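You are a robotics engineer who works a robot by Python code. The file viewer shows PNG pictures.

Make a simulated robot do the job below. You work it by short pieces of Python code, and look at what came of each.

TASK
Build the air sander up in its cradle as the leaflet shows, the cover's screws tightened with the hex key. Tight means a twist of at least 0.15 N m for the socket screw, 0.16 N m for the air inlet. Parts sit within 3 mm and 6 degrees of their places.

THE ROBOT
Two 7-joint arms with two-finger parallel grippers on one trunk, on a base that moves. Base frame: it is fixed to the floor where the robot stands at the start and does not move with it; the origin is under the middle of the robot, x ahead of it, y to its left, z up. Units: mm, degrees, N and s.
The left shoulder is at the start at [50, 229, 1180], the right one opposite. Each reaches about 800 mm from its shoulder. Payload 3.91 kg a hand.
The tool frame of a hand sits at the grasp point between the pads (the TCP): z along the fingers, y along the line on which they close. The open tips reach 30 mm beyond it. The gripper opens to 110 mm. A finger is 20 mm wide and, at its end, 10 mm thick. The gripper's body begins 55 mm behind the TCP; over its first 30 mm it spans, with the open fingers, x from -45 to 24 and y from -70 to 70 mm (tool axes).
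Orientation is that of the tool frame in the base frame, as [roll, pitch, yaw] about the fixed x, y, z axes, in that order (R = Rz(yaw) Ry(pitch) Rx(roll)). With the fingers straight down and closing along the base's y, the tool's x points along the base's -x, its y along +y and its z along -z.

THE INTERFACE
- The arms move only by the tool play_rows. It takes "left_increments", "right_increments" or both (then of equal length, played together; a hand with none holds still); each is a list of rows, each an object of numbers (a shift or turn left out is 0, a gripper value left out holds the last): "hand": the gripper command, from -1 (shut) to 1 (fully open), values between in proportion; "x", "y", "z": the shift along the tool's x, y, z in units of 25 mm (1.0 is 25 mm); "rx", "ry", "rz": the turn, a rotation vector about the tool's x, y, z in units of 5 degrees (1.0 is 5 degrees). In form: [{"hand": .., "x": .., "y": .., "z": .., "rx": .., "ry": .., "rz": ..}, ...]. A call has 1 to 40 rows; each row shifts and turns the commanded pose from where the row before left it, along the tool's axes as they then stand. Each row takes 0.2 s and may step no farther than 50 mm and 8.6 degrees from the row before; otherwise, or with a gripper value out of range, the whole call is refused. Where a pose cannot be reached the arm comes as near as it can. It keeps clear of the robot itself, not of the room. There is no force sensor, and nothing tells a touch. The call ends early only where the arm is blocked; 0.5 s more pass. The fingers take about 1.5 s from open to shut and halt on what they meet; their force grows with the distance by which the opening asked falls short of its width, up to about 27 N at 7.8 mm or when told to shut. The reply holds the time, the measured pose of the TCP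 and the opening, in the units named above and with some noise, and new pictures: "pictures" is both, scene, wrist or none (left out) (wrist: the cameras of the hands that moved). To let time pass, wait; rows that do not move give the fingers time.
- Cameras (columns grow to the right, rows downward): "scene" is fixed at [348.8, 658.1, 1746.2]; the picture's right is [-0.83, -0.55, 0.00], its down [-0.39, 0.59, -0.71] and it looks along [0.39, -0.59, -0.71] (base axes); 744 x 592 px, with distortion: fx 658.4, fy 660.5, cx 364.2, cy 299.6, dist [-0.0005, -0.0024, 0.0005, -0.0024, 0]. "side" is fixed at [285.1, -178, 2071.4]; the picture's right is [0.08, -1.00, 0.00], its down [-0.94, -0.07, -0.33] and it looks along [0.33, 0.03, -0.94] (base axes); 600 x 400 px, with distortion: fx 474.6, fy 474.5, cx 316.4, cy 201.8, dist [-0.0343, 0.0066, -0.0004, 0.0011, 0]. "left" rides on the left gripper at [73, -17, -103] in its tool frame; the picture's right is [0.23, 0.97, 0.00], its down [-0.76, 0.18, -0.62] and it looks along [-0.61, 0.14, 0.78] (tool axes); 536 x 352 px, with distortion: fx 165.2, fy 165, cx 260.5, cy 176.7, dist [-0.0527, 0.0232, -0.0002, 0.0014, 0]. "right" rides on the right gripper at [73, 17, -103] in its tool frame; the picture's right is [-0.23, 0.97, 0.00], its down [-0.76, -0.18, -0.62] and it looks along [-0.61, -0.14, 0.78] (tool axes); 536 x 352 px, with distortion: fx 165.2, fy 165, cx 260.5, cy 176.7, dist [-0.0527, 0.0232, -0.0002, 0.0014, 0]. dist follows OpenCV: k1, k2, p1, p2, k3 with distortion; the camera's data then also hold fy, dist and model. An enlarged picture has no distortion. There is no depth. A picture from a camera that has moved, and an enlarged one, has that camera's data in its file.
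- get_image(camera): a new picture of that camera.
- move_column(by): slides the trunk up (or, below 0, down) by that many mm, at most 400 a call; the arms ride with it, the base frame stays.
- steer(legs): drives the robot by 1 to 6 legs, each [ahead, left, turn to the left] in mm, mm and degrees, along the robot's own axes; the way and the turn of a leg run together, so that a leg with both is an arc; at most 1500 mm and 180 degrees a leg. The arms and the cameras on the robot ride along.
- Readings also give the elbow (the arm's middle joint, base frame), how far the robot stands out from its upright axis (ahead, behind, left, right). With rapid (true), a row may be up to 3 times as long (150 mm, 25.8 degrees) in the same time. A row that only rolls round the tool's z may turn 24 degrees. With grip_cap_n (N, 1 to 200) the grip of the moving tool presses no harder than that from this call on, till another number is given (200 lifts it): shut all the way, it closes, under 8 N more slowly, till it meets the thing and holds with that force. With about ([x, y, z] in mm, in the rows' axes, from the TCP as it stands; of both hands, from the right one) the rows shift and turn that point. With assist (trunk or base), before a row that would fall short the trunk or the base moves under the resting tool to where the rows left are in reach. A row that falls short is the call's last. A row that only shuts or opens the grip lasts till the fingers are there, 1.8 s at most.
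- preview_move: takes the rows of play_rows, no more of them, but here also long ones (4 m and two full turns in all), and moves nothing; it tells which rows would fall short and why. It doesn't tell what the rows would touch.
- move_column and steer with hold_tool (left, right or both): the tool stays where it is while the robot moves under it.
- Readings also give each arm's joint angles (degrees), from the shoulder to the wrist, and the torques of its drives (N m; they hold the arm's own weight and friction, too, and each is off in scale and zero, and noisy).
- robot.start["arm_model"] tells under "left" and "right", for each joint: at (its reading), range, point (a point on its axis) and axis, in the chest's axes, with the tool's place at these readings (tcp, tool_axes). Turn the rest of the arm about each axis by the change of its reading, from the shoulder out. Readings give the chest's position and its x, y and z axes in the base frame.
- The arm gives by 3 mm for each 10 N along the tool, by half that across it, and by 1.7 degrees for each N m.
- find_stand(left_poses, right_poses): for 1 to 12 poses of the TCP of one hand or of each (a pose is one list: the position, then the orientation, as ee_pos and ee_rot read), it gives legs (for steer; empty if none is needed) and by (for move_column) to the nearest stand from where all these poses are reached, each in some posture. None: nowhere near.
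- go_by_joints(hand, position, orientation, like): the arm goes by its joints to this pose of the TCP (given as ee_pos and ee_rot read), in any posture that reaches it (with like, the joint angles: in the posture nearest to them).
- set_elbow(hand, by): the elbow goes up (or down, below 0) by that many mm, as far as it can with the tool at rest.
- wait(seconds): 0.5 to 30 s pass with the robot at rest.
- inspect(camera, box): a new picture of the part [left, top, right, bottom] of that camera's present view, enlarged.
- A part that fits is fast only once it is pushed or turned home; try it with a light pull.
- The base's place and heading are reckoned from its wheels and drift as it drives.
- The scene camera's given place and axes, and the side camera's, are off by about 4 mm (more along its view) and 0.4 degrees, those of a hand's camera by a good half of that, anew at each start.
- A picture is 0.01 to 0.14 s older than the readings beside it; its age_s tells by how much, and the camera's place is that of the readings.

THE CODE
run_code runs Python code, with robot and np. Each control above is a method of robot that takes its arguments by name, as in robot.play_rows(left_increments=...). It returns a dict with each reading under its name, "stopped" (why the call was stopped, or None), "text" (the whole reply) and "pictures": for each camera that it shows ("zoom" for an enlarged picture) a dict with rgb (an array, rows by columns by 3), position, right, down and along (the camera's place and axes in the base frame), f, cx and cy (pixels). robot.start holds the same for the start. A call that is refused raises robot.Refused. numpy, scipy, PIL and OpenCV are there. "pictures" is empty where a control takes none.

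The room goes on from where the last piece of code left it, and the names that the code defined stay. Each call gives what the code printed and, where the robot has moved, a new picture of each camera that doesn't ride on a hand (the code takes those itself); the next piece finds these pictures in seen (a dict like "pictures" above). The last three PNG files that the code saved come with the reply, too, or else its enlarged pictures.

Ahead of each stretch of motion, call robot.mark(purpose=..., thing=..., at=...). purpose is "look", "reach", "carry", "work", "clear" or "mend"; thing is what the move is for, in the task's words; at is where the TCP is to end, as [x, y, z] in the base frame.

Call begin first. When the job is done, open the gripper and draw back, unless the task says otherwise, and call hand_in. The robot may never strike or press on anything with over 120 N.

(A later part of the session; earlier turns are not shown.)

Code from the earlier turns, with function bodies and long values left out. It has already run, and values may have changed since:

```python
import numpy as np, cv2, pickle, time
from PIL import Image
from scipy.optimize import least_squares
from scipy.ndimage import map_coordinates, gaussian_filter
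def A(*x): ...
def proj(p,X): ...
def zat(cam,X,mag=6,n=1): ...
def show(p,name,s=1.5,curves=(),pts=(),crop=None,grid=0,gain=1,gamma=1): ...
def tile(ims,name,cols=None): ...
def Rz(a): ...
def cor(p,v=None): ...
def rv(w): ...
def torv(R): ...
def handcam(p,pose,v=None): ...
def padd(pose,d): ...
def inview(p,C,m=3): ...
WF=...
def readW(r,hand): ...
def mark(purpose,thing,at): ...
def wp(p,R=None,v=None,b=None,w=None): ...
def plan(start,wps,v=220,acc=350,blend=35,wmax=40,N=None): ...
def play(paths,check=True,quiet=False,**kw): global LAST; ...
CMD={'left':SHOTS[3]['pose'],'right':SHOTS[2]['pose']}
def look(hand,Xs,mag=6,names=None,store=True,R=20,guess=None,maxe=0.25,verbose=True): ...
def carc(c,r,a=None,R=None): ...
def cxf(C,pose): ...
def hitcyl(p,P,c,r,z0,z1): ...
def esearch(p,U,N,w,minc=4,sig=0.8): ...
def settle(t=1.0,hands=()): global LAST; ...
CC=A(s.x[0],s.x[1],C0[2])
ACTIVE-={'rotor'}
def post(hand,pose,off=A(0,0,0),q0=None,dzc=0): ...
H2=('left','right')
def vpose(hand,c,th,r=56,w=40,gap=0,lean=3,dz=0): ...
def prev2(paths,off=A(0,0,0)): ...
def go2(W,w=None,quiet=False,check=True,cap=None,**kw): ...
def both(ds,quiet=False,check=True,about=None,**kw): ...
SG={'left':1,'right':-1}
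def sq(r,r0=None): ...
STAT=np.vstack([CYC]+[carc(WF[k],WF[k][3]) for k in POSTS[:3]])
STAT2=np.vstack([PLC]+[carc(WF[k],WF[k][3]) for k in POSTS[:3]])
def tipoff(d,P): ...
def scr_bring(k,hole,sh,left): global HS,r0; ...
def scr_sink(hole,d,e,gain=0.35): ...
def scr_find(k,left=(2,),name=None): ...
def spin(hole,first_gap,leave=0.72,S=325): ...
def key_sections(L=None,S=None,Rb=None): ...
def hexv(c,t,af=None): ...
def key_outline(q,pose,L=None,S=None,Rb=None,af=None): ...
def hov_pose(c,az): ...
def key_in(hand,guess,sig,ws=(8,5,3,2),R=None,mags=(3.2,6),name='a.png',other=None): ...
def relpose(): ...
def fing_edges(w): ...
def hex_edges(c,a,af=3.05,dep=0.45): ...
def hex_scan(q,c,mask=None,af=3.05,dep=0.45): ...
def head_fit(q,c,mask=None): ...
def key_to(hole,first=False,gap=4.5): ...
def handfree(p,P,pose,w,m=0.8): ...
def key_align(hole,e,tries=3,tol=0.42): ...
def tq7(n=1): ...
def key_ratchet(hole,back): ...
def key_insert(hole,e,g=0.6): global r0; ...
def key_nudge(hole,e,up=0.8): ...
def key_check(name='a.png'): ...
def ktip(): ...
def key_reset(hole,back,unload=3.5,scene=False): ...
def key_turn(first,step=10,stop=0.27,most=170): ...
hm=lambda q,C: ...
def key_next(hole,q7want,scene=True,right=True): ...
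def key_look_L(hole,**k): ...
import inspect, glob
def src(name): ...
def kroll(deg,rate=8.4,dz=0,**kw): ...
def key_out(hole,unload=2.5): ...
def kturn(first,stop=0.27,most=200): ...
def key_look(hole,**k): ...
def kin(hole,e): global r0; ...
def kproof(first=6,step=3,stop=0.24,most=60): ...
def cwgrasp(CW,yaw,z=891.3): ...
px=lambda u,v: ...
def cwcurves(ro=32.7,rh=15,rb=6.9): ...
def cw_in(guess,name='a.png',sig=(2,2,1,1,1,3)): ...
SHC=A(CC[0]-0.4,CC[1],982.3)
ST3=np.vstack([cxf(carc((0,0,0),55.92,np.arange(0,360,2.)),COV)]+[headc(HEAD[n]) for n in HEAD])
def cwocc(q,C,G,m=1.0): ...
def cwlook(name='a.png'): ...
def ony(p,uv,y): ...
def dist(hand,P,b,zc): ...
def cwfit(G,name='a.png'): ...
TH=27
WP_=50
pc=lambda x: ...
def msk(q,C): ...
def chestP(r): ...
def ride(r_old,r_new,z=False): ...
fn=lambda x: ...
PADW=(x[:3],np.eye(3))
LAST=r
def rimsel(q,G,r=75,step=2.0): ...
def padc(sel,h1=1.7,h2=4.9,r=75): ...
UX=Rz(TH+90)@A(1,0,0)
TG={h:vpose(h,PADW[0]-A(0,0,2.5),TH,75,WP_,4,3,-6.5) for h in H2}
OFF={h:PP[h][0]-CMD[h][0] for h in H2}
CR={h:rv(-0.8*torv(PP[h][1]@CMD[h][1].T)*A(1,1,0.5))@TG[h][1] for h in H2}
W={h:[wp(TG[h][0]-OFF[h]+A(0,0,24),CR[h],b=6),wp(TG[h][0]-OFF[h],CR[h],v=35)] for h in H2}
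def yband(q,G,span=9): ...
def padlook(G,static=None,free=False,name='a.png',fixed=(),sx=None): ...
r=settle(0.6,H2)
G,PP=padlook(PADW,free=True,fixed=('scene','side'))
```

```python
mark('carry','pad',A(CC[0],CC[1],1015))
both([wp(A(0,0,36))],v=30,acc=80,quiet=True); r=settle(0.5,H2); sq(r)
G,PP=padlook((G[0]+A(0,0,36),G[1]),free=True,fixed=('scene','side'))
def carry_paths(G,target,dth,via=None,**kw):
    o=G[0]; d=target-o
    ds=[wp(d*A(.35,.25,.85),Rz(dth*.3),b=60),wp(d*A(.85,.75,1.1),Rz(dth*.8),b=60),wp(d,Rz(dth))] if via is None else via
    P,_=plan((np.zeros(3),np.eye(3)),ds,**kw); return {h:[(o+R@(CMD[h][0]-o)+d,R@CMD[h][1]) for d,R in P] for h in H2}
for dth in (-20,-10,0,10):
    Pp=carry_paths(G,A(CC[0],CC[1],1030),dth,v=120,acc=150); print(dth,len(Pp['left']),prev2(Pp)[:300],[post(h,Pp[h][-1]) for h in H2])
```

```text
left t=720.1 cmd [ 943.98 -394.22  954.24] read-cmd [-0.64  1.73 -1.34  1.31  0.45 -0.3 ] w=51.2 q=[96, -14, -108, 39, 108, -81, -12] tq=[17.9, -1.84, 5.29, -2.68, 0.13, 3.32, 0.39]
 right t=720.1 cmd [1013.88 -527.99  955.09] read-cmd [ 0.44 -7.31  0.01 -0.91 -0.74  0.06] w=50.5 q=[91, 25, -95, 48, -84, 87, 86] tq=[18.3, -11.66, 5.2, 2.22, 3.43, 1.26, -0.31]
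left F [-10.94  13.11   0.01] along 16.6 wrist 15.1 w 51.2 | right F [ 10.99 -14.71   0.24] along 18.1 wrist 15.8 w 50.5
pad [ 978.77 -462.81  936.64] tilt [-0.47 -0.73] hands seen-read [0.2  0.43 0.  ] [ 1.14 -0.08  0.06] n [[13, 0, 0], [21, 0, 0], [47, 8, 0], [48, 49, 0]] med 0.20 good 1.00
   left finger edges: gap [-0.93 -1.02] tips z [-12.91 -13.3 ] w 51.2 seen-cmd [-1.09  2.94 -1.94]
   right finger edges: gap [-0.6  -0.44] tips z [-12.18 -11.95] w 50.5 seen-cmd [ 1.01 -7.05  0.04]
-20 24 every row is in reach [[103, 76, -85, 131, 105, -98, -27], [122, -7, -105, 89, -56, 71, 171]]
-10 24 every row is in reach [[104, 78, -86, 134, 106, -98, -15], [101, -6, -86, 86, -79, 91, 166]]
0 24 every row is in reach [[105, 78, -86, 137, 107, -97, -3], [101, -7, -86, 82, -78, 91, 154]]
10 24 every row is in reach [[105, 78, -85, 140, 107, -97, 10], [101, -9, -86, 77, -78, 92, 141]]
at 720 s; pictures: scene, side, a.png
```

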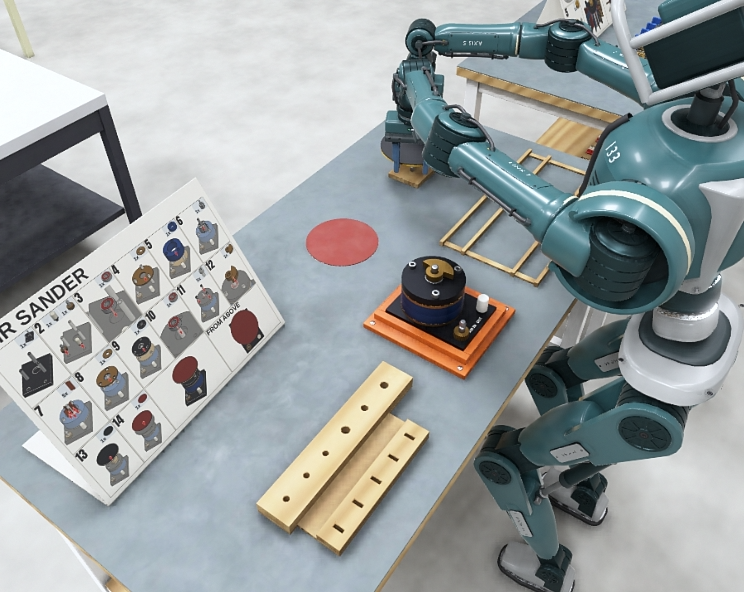

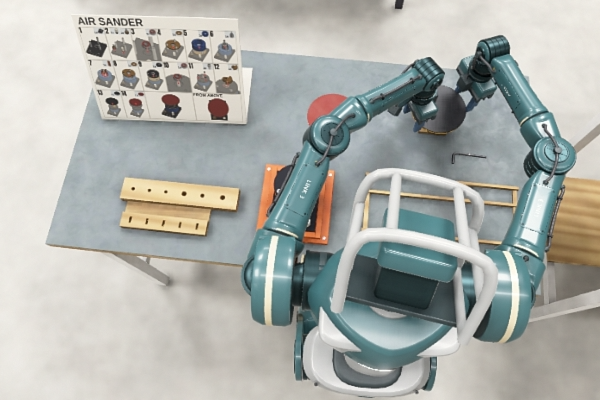

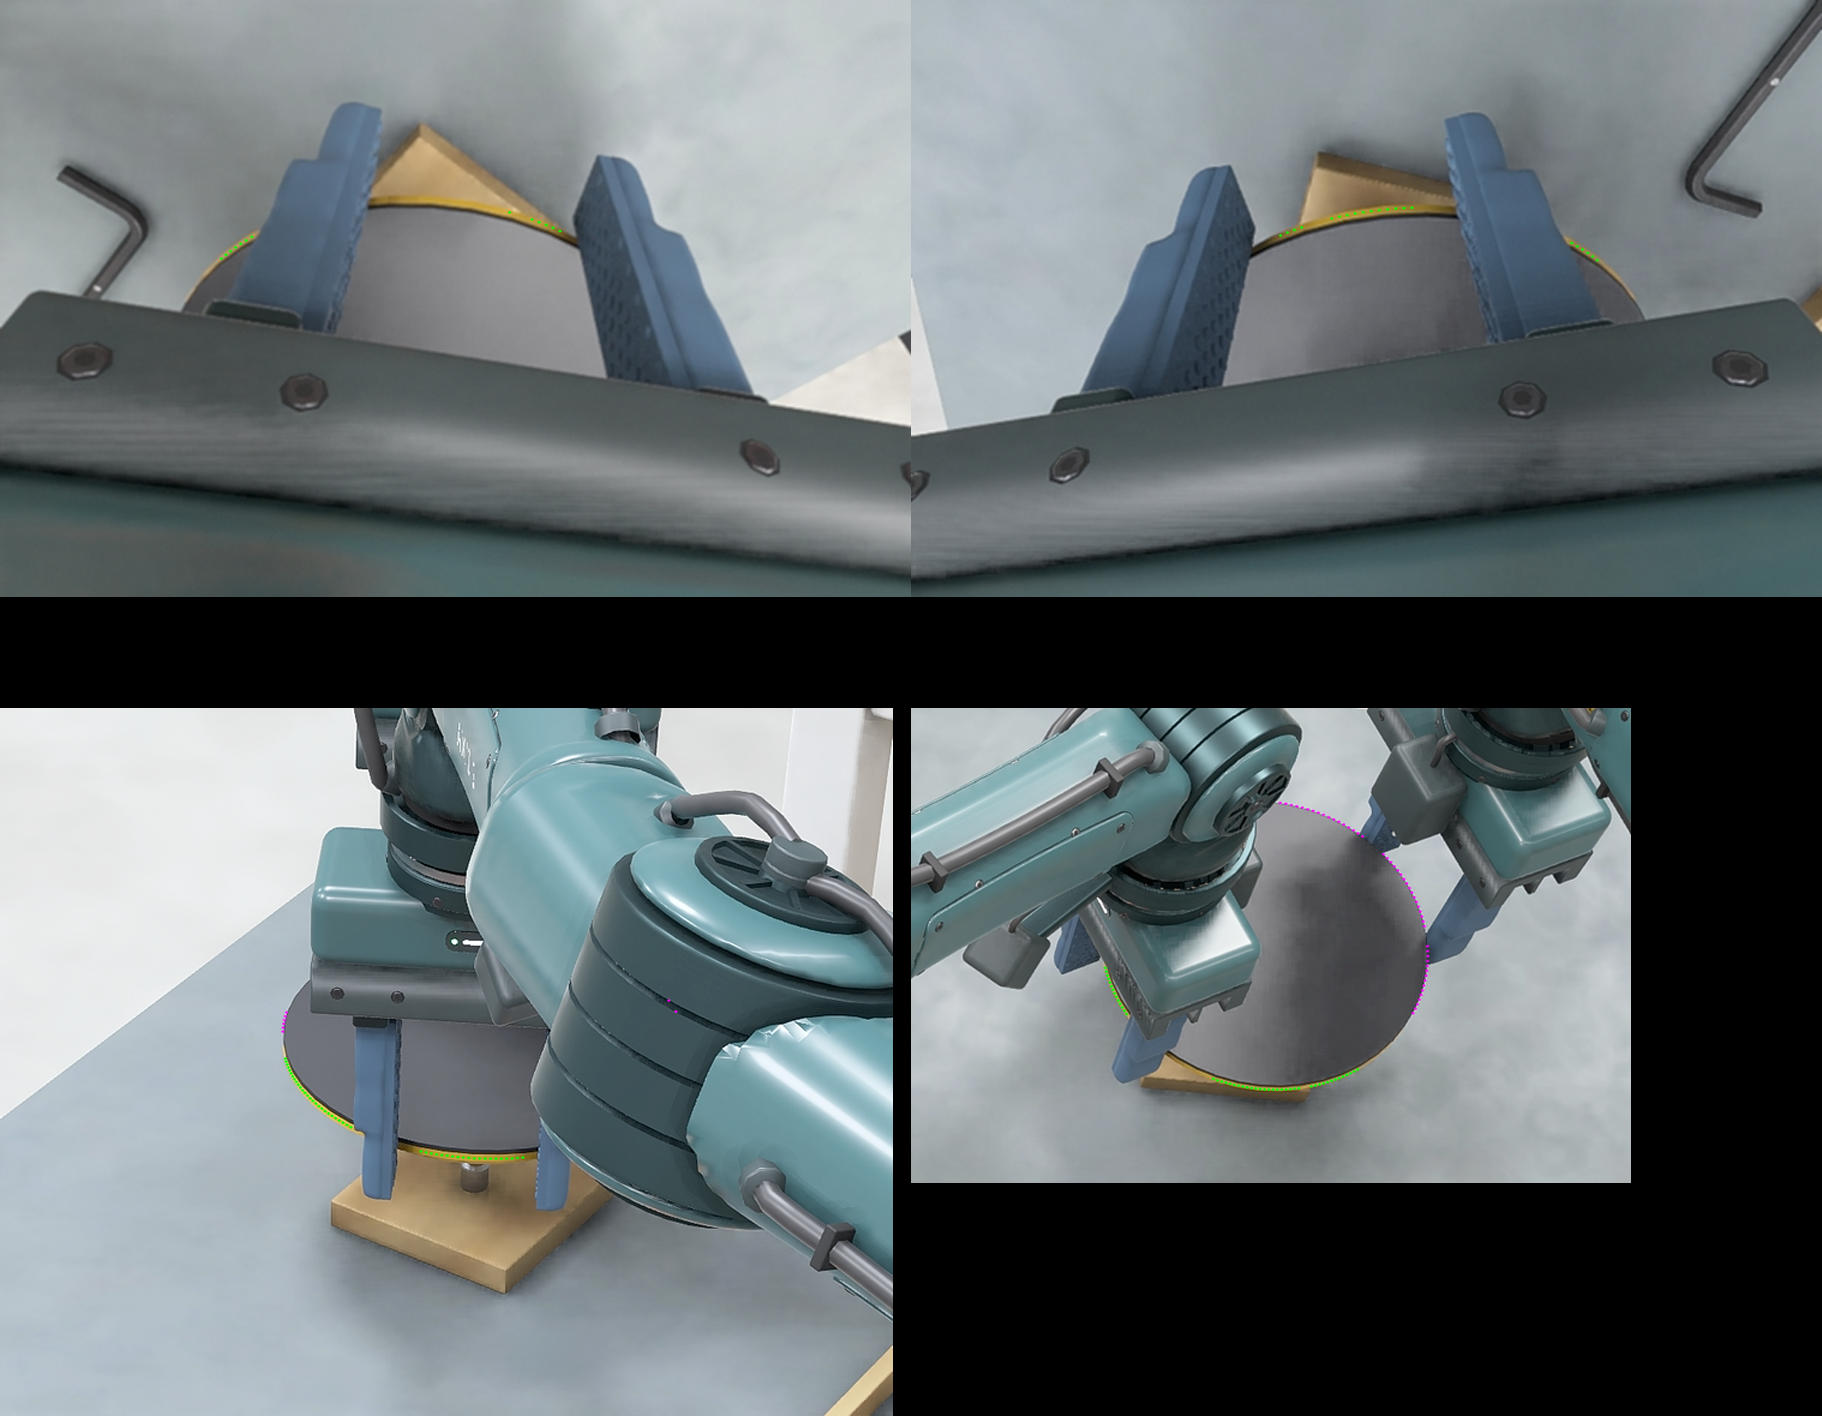

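```python
Pp=carry_paths(G,A(CC[0],CC[1],1031),-3,v=110,acc=130)
play({h:(Pp[h],None) for h in H2},quiet=True); r=settle(0.6,H2); TH-=3; UX=Rz(TH+90)@A(1,0,0)
for h in H2:
    t=np.array(r[h+'_joint torques']); print(h,np.hypot(t[4]/max(.3,abs(np.sin(np.radians(r[h+'_joint angles'][5])))),t[5])/.21)
print(STAT.shape,STAT2.shape,np.unique(STAT2[:,2].round(0)),np.unique(STAT[:,2].round(0)))
c=(readW(r,'left')[0]+readW(r,'right')[0])/2
G=(A(c[0],c[1],c[2]-17.3),np.eye(3))
ims=[]
for h in H2:
    b=robot.get_image(camera=h)['pictures'][h]; b['cam']=h; q=handcam(b,readW(r,h)); ims.append(show(q,None,1.8,gamma=.8,curves=[STAT2[:,:3]]))
tile(ims,'a.png')
```

```text
left t=726.4 cmd [ 688.08  -24.17 1048.61] read-cmd [-2.62  0.2  -0.41  1.38  0.52 -0.  ] w=51.2 q=[129, 78, -110, 137, 109, -95, -7] tq=[6.59, -6.78, 5.7, -2.21, 0.21, 3.96, 0.25]
 right t=726.4 cmd [ 750.87 -161.43 1049.46] read-cmd [-1.43 -9.1  -0.56 -1.2  -0.36  0.18] w=50.8 q=[106, -6, -90, 84, -73, 88, 157] tq=[13.62, -8.88, 7.97, -0.81, 2.03, -3.79, -0.19]
left 18.883833996544485
right 20.475431847084558
(534, 6) (450, 6) [941. 947.] [936. 947.]
at 726 s; pictures: scene, side, a.png
```

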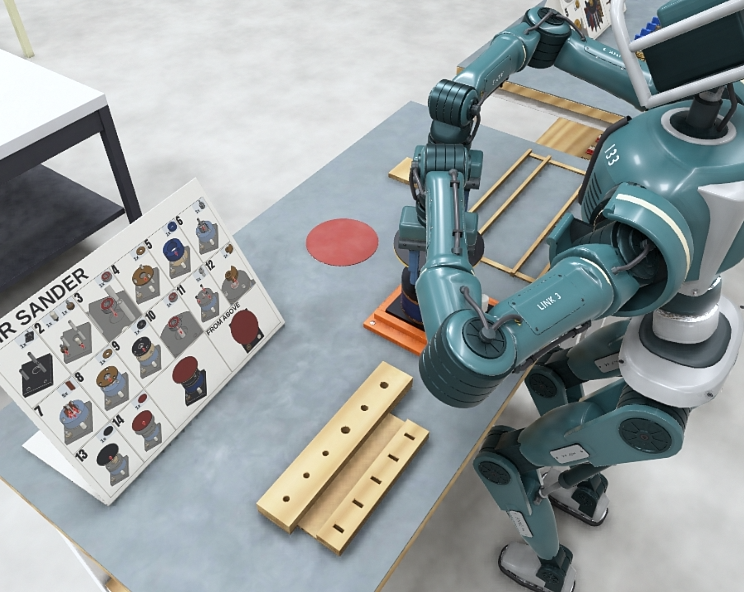

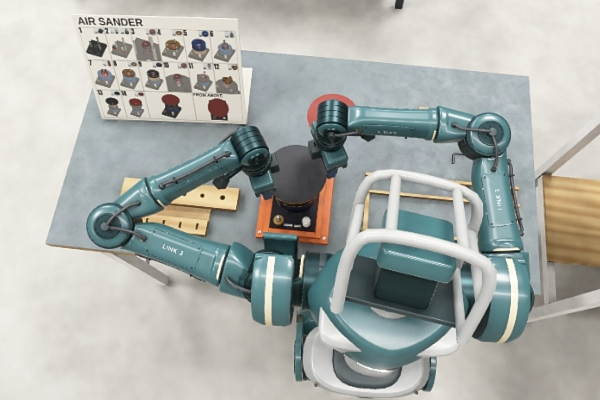

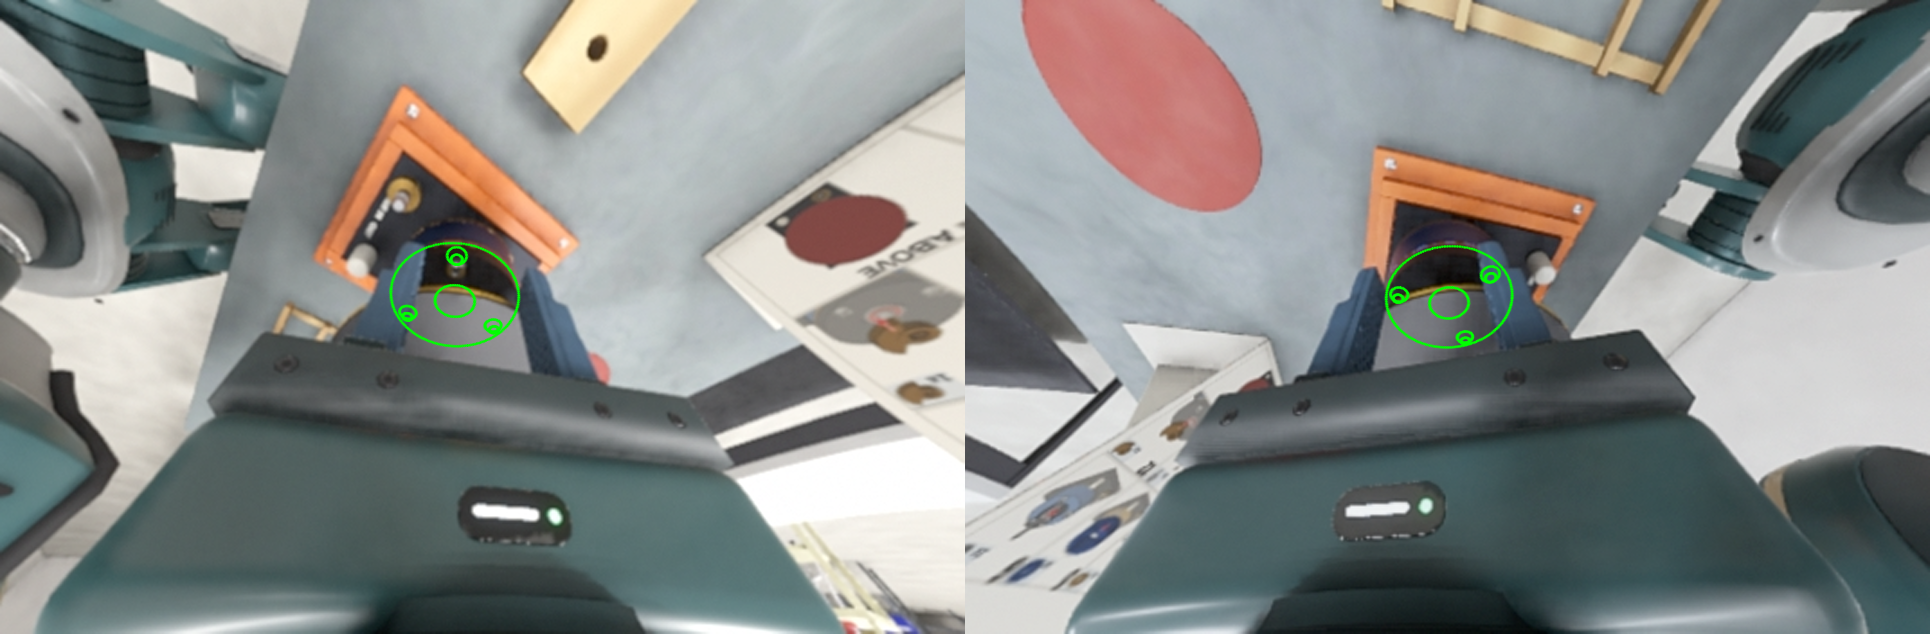

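```python
print({k:np.round(v,1).tolist() for k,v in WF.items()},ACTIVE); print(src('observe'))
sx={'left':A(690,-20,880),'right':A(720,-170,880)}
S={h:look(h,[sx[h],G[0]+(readW(LAST,h)[0]-G[0])*A(.62,.62,0)],mag=[2.6,4],names=[],store=False,verbose=False) for h in H2}
qside=cor(zat('side',A(700,-94,980),5,n=4)); qs=cor(zat('scene',A(730,-80,950),5,n=3))
tile([show(q,None,1.7,gamma=.7) for h in H2 for q in S[h]['q']],'a.png',2); tile([show(qside,None,1.6,gamma=.7),show(qs,None,1.1,gamma=.7)],'b.png')
```

```text
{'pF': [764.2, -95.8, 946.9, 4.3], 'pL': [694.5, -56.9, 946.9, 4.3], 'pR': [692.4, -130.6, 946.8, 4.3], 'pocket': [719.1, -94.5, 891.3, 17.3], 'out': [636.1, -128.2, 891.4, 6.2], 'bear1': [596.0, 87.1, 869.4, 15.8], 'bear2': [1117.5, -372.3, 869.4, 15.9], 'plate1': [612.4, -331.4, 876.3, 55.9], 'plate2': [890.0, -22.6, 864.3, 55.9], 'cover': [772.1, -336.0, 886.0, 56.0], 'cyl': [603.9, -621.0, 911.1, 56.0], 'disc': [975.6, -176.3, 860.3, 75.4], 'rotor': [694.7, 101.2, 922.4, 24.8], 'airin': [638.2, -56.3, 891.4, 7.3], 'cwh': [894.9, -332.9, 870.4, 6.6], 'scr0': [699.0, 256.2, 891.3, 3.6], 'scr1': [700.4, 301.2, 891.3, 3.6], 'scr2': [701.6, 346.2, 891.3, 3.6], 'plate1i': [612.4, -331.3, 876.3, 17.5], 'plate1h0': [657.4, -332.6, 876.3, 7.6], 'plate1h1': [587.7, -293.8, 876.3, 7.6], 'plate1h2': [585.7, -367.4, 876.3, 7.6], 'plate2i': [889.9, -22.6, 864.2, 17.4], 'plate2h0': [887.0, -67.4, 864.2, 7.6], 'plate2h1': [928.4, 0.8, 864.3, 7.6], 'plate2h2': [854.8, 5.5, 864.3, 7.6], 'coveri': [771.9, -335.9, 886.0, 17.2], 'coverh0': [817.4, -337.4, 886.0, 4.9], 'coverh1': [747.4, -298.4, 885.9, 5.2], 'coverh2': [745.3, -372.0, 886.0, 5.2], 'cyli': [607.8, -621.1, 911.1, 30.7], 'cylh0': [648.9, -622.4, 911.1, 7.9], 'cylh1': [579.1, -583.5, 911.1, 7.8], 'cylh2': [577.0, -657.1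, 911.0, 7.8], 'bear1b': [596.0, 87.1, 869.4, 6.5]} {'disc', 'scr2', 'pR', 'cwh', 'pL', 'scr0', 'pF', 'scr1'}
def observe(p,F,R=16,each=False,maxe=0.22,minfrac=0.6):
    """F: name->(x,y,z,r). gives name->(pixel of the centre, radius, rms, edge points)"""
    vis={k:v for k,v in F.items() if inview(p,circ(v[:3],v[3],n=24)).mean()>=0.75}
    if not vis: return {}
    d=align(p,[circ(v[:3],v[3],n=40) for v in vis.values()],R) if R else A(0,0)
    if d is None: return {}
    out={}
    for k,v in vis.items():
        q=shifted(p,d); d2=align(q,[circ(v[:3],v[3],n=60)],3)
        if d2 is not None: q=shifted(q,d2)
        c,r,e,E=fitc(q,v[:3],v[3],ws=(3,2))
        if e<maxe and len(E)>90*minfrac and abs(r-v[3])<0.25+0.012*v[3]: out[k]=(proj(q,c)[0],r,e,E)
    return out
at 726 s; pictures: a.png, b.png
```

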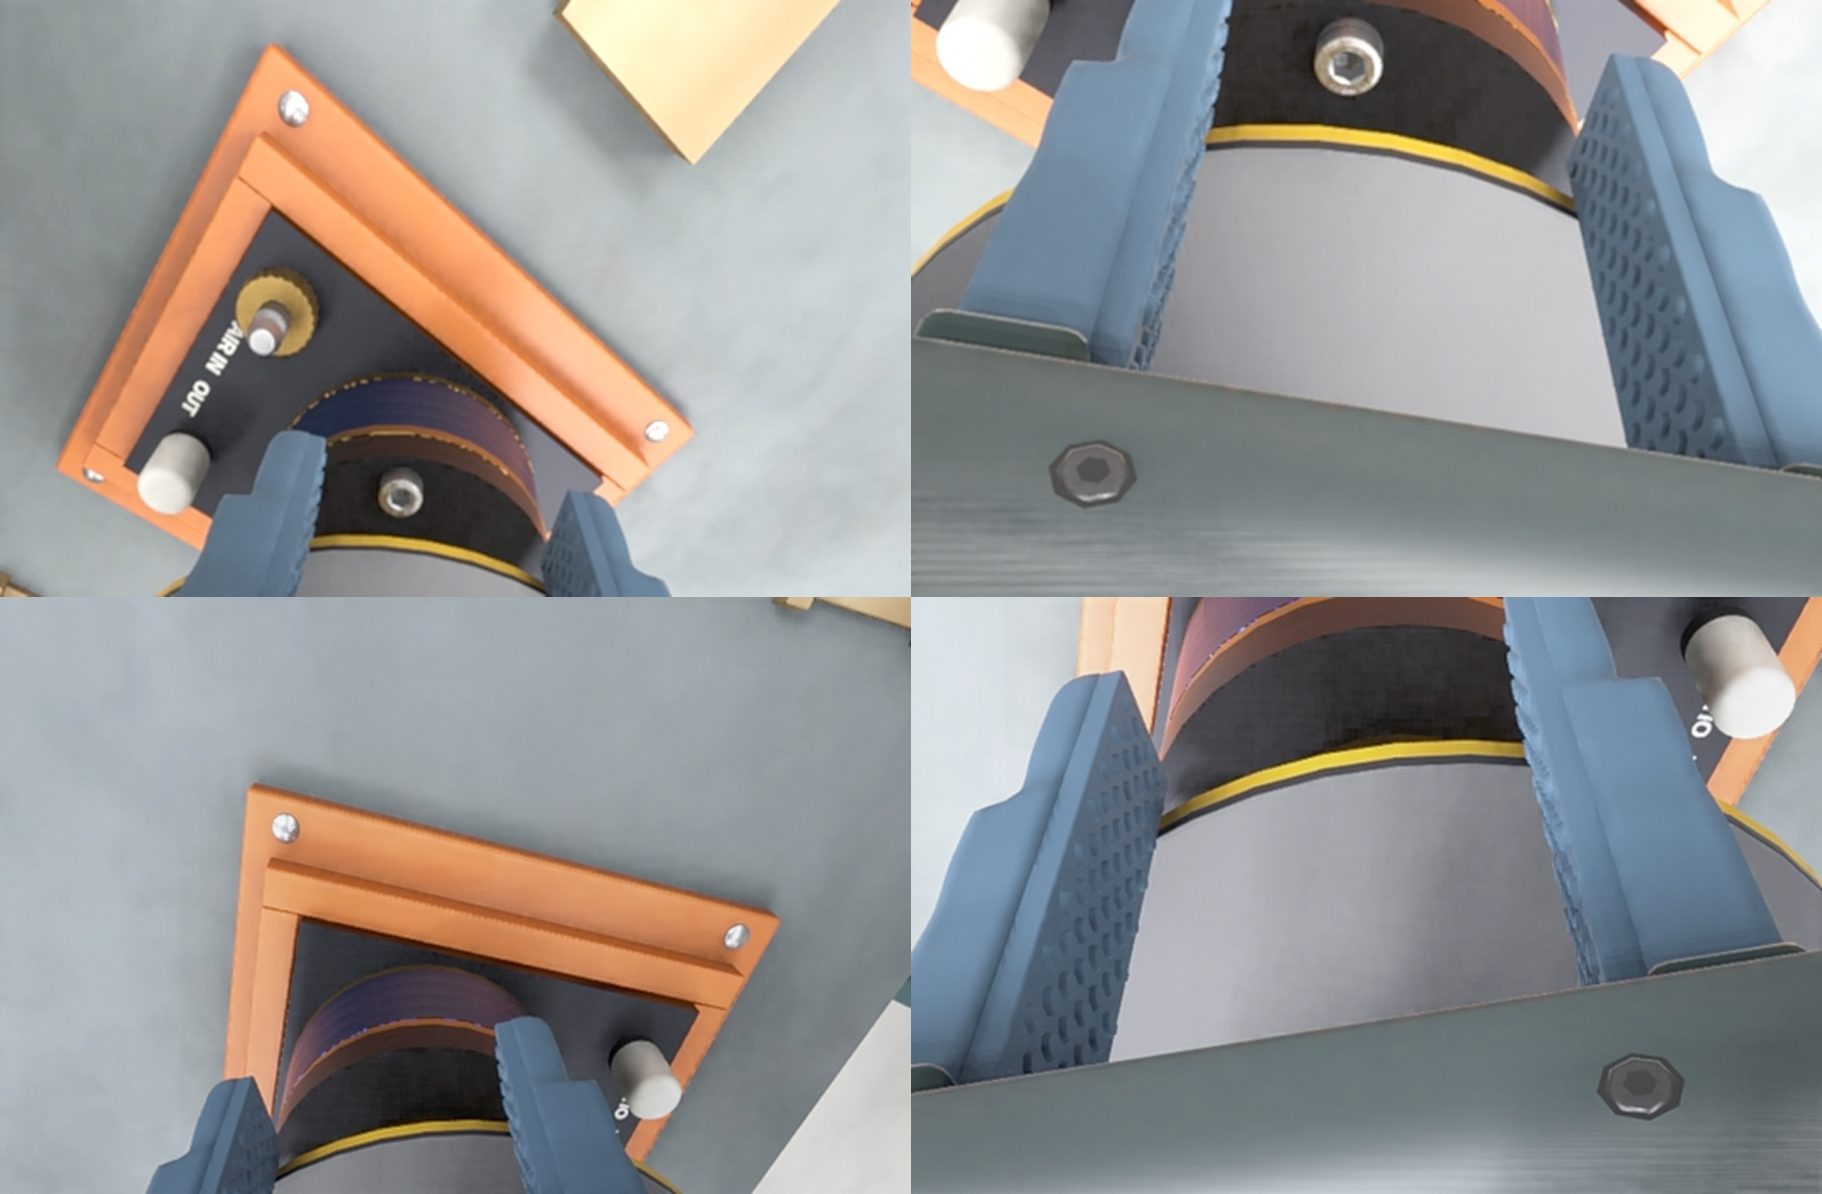

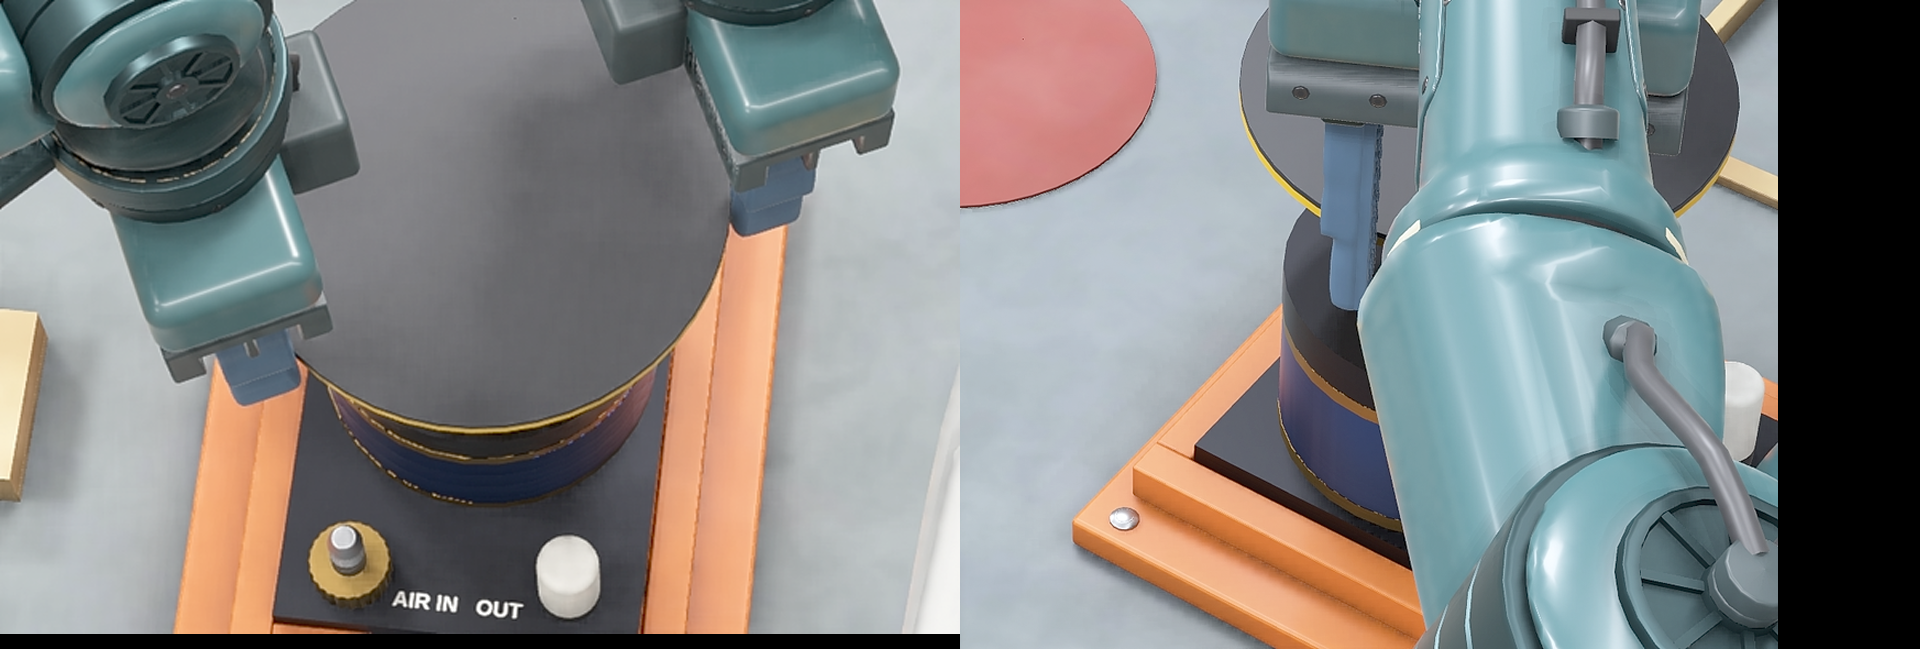

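```python
PLSRC=inspect.getsource(padlook).replace('~hitcyl(q,static,CC,57,891,957)','~hitcyl(q,static,CC,55,891,955.9)').replace('mag=[2.3,2.2]','mag=[2.6,4.5]')
exec(PLSRC)
sx={h:A(CC[0],CC[1],956)+UX*SG[h]*45 for h in H2}
G1,PP=padlook(G,static=ST3,free=True,fixed=('scene','side'),sx=sx,name=None)
G1,PP=padlook(G1,static=ST3,free=True,fixed=(),sx=sx,name=None)
G,PP=padlook(G1,static=ST3,free=True,fixed=('scene','side'),sx=sx); print('pad - shaft',G[0]-SHC)
```

```text
pad [ 716.74  -97.04 1032.21] tilt [-0.02  0.24] hands seen-read [-1.43  0.52  2.59] [ 0.48 -0.67 -1.41] n [[35, 0, 96], [30, 0, 80], [31, 0, 30], [27, 0, 32], [37, 9, 27], [46, 29, 0]] med 0.26 good 0.90
   left finger edges: gap [0.32 0.35] tips z [-11.42 -11.37] w 51.2 seen-cmd [-5.4   1.15  2.  ]
   right finger edges: gap [-1.21 -1.24] tips z [-13.71 -13.76] w 50.8 seen-cmd [-1.59 -8.7  -1.47]
pad [ 715.29  -96.72 1033.5 ] tilt [0.49 2.22] hands seen-read [-1.4   2.66  7.23] [ 0.39 -0.67 -0.16] n [[37, 0, 93], [30, 0, 81], [32, 0, 32], [27, 0, 30]] med 0.24 good 0.92
   left finger edges: gap [1.26 1.67] tips z [-10.2   -9.13] w 51.2 seen-cmd [-5.37  3.29  6.64]
   right finger edges: gap [ 0.16 -0.65] tips z [-11.54 -12.94] w 50.8 seen-cmd [-1.68 -8.7  -0.22]
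pad [ 716.72  -96.99 1032.22] tilt [0.03 0.26] hands seen-read [-1.35  0.39  2.41] [ 0.49 -0.68 -1.39] n [[35, 0, 99], [29, 0, 81], [32, 0, 34], [27, 0, 32], [38, 9, 26], [50, 29, 0]] med 0.24 good 0.92
   left finger edges: gap [0.17 0.17] tips z [-11.67 -11.63] w 51.2 seen-cmd [-5.32  1.03  1.82]
   right finger edges: gap [-1.14 -1.18] tips z [-13.63 -13.69] w 50.8 seen-cmd [-1.58 -8.71 -1.45]
pad - shaft [-2.1  -2.5  49.92]
at 726 s; pictures: none, as the robot has not moved
```

```python
im=Image.open('a.png'); print(im.size); im.crop((0,0,im.size[0],im.size[1]*2//3)).save('b.png'); im.crop((0,im.size[1]*2//3,im.size[0],im.size[1])).save('c.png')
```

```text
(1822, 2124)
at 726 s; pictures: b.png, c.png
```

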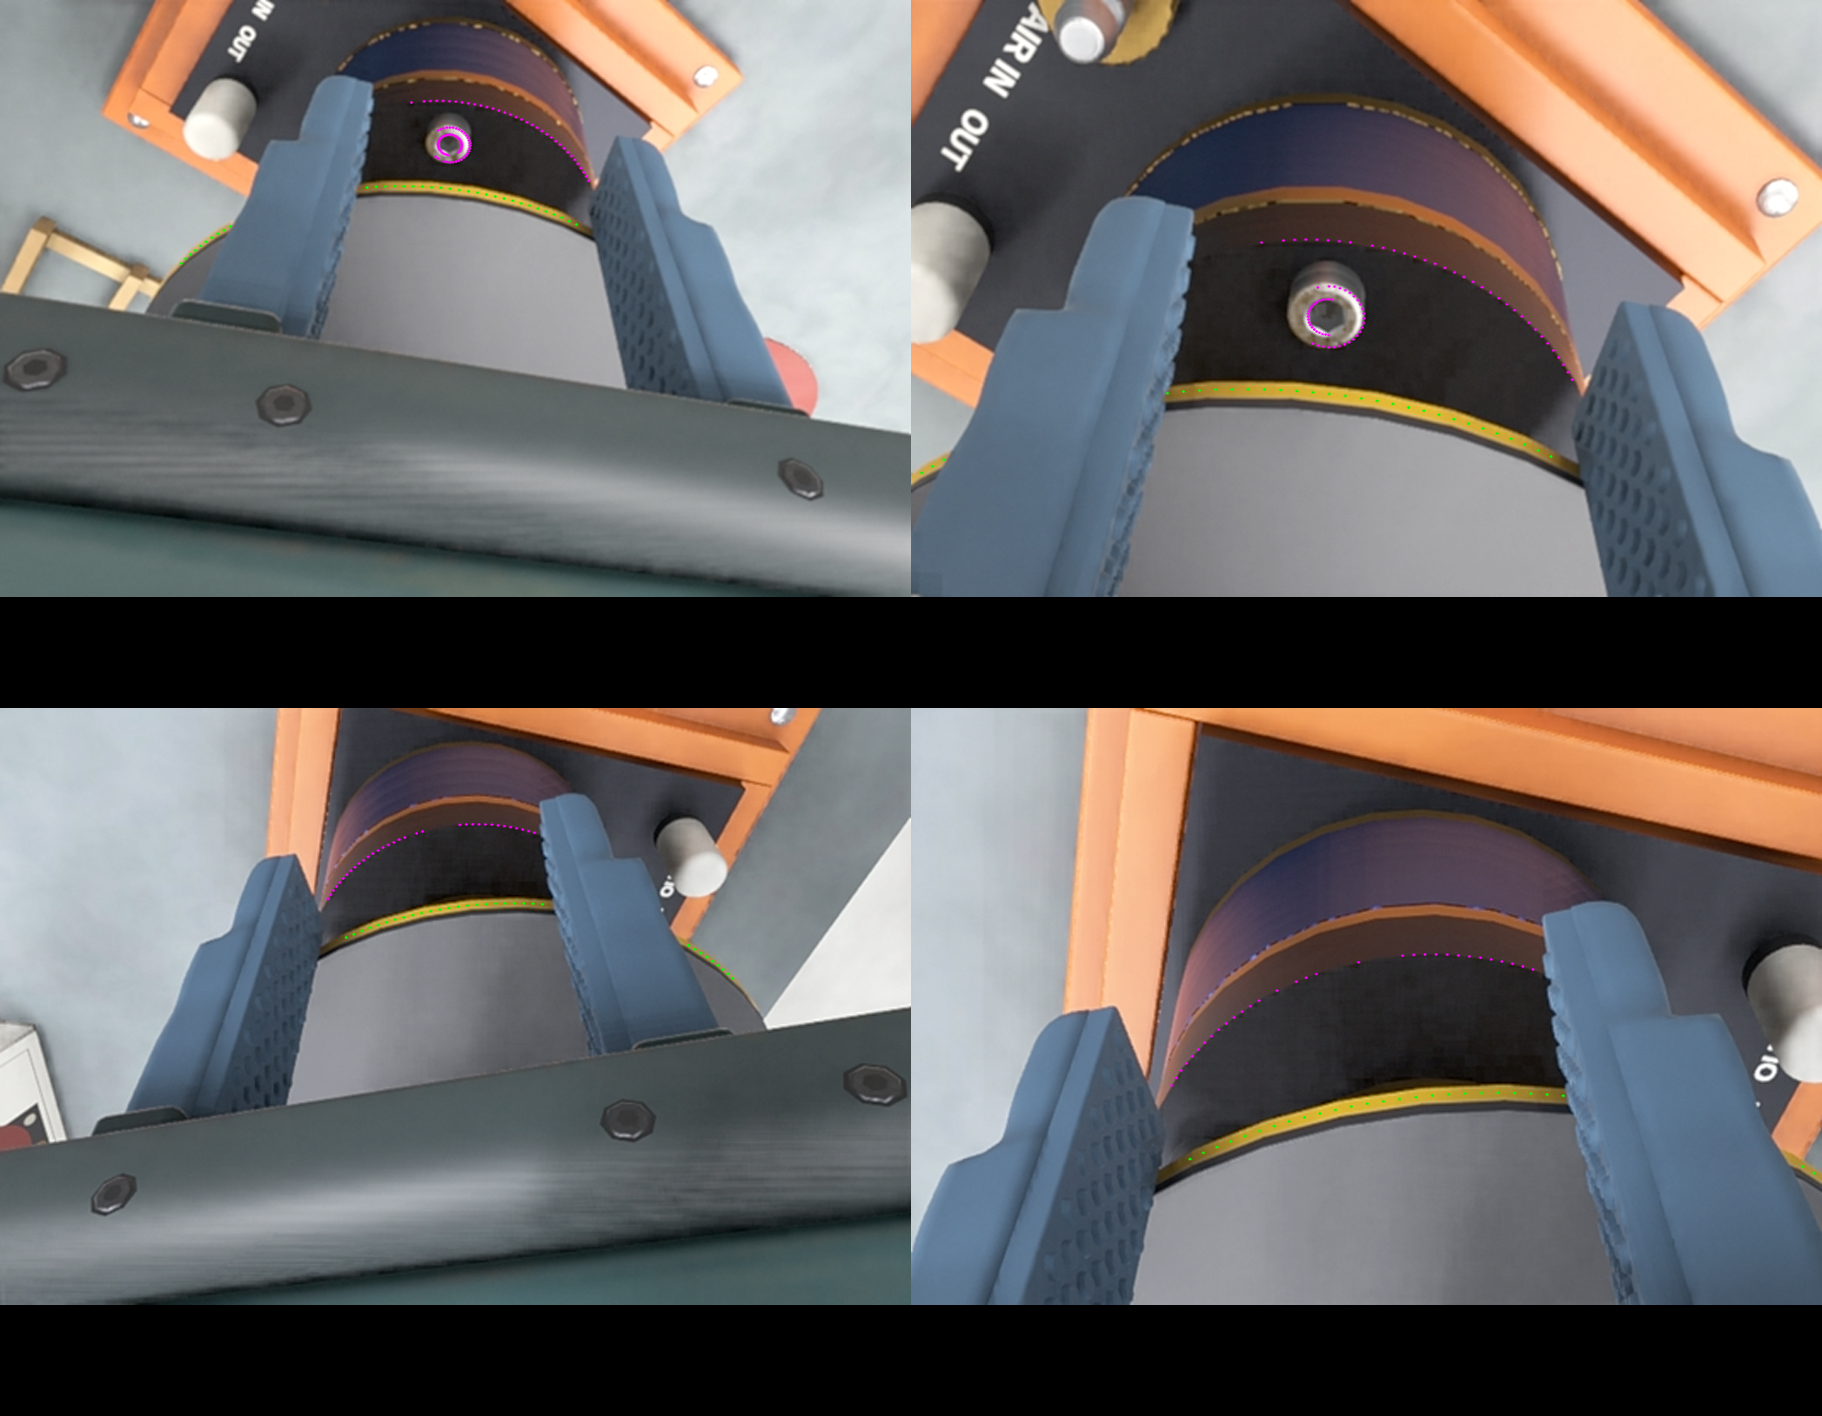

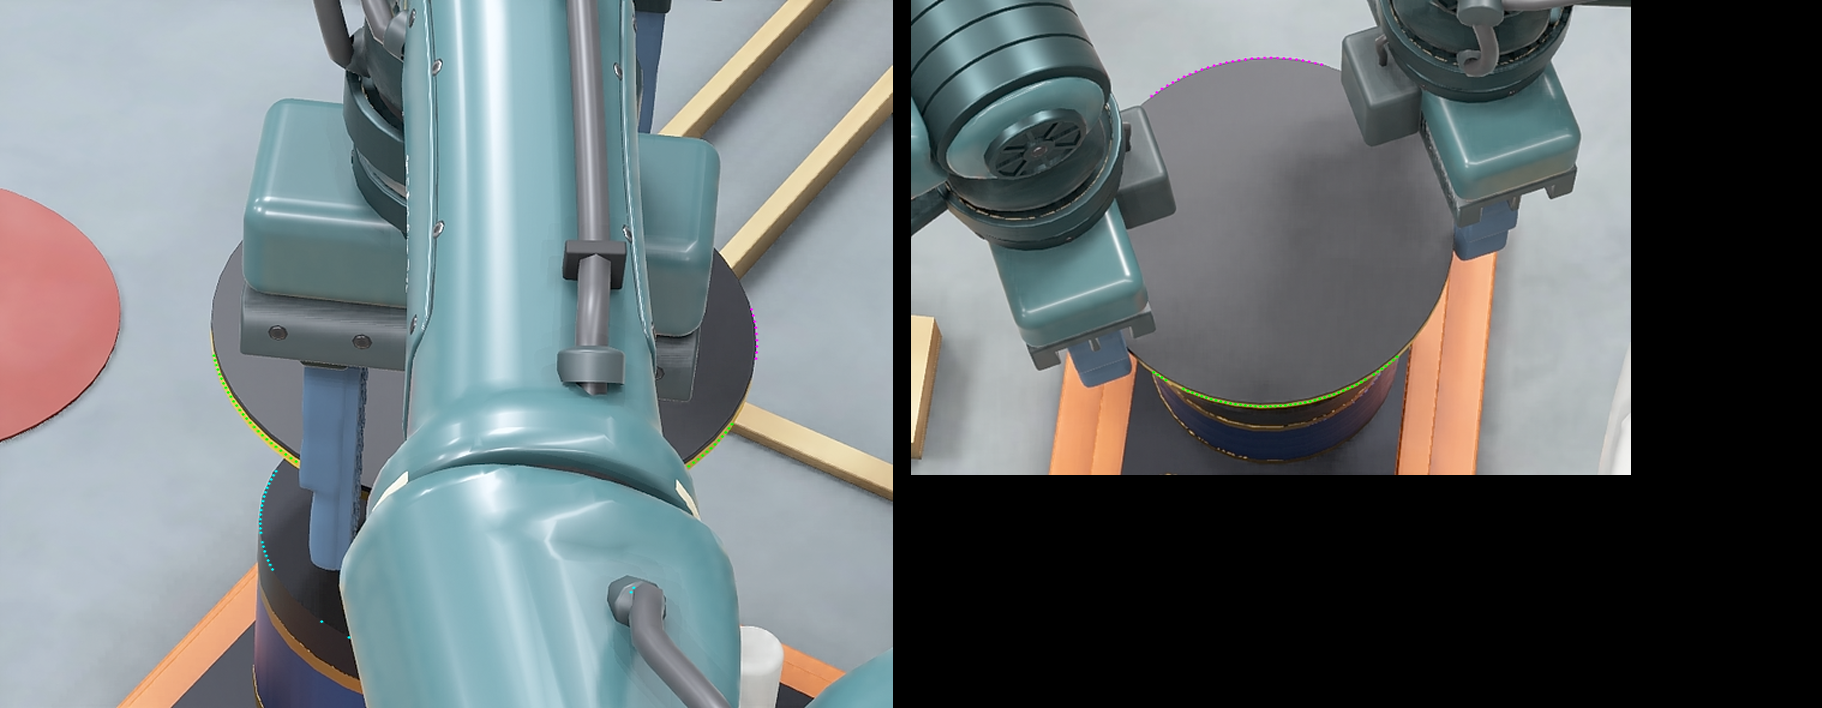

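```python
PLSRC=PLSRC.replace('np.r_[np.concatenate(o)/1.2,x/sg]','np.r_[np.concatenate(o)/1.2,np.tile(x/sg/5,25)]').replace('s.fun[:-17]','s.fun[:-17*25]').replace('[2,2,1.2,.12,.12,.2]','[1.5,1.5,.6,.1,.1,.2]').replace("1.7 if k is not None else 1.2","1.2 if k is not None else .72").replace('tile(ims,name,2)','tile(ims,name,3)')
exec(PLSRC); ST4=ST3[:180]
G,PP=padlook(G,static=ST4,free=True,fixed=('scene','side'),sx=sx,name=None); e=G[0]-SHC; print(e)
G1,_=padlook(G,static=ST4,free=True,fixed=(),sx=sx,name=None); print(G1[0]-SHC)
d=A(-e[0]*.85,-e[1]*.85,-(e[2]-34.5))
both([wp(d*A(1,1,.55),b=3),wp(d)],v=18,quiet=True); r=settle(0.6,H2)
G,PP=padlook((G[0]+d,G[1]),static=ST4,free=True,fixed=('scene','side'),sx=sx); e=G[0]-SHC; print(e)
G1,_=padlook(G,static=ST4,free=True,fixed=(),sx=sx,name=None); print(G1[0]-SHC)
```

```text
pad [ 716.66  -96.99 1032.46] tilt [-0.49  0.05] hands seen-read [ 0.22 -0.1   0.37] [ 0.43 -0.7  -0.23] n [[35, 0, 27], [29, 0, 32], [31, 0, 31], [27, 0, 34], [38, 9, 27], [45, 29, 0]] med 0.18 good 0.96
   left finger edges: gap [-0.85 -0.78] tips z [-13.32 -13.22] w 51.2 seen-cmd [-3.75  0.53 -0.22]
   right finger edges: gap [-1.06 -1.07] tips z [-13.48 -13.47] w 50.8 seen-cmd [-1.64 -8.73 -0.29]
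[-2.17 -2.49 50.16]
pad [ 716.59  -96.9  1032.32] tilt [-0.53 -0.14] hands seen-read [ 0.13 -0.03  0.04] [ 0.37 -0.72 -0.05] n [[35, 0, 32], [29, 0, 32], [32, 0, 32], [26, 0, 28]] med 0.17 good 1.00
   left finger edges: gap [-0.87 -0.84] tips z [-13.3  -13.32] w 51.2 seen-cmd [-3.84  0.6  -0.55]
   right finger edges: gap [-0.97 -0.95] tips z [-13.37 -13.24] w 50.8 seen-cmd [-1.7  -8.75 -0.11]
[-2.23 -2.4  50.02]
 left t=728.3 cmd [ 689.92  -22.05 1032.95] read-cmd [-3.19  2.59 -0.45  1.16  0.53 -0.5 ] w=51.0 q=[127, 79, -111, 138, 106, -93, -8] tq=[6.75, -6.11, 5.77, -2.73, -0.24, 3.41, 0.4]
 right t=728.3 cmd [ 752.72 -159.31 1033.8 ] read-cmd [-2.39 -8.02 -0.8  -1.   -0.82 -0.25] w=51.1 q=[105, -7, -92, 85, -75, 86, 158] tq=[13.39, -7.89, 7.74, -0.28, 2.06, -2.89, -0.43]
pad [ 718.39  -94.49 1016.74] tilt [-0.   -0.18] hands seen-read [ 0.32 -1.11  0.38] [ 0.41 -1.05 -0.35] n [[32, 0, 26], [32, 0, 26], [26, 0, 31], [26, 0, 36], [41, 12, 16], [41, 29, 0]] med 0.21 good 0.98
   left finger edges: gap [-0.82 -0.6 ] tips z [-13.13 -13.46] w 51.0 seen-cmd [-3.16  1.47  0.09]
   right finger edges: gap [-1.24 -1.14] tips z [-13.78 -13.85] w 51.1 seen-cmd [-2.71 -8.53 -1.11]
[-0.44  0.01 34.44]
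pad [ 718.23  -94.41 1016.6 ] tilt [-0.03 -0.25] hands seen-read [ 0.16 -1.07  0.12] [ 0.37 -1.1  -0.19] n [[33, 0, 28], [31, 0, 25], [27, 0, 35], [26, 0, 35]] med 0.16 good 0.99
   left finger edges: gap [-0.87 -0.68] tips z [-13.15 -13.51] w 51.0 seen-cmd [-3.32  1.51 -0.17]
   right finger edges: gap [-1.06 -0.99] tips z [-13.56 -13.6 ] w 51.1 seen-cmd [-2.75 -8.59 -0.95]
[-0.59  0.09 34.3 ]
at 728 s; pictures: scene, side, a.png
```

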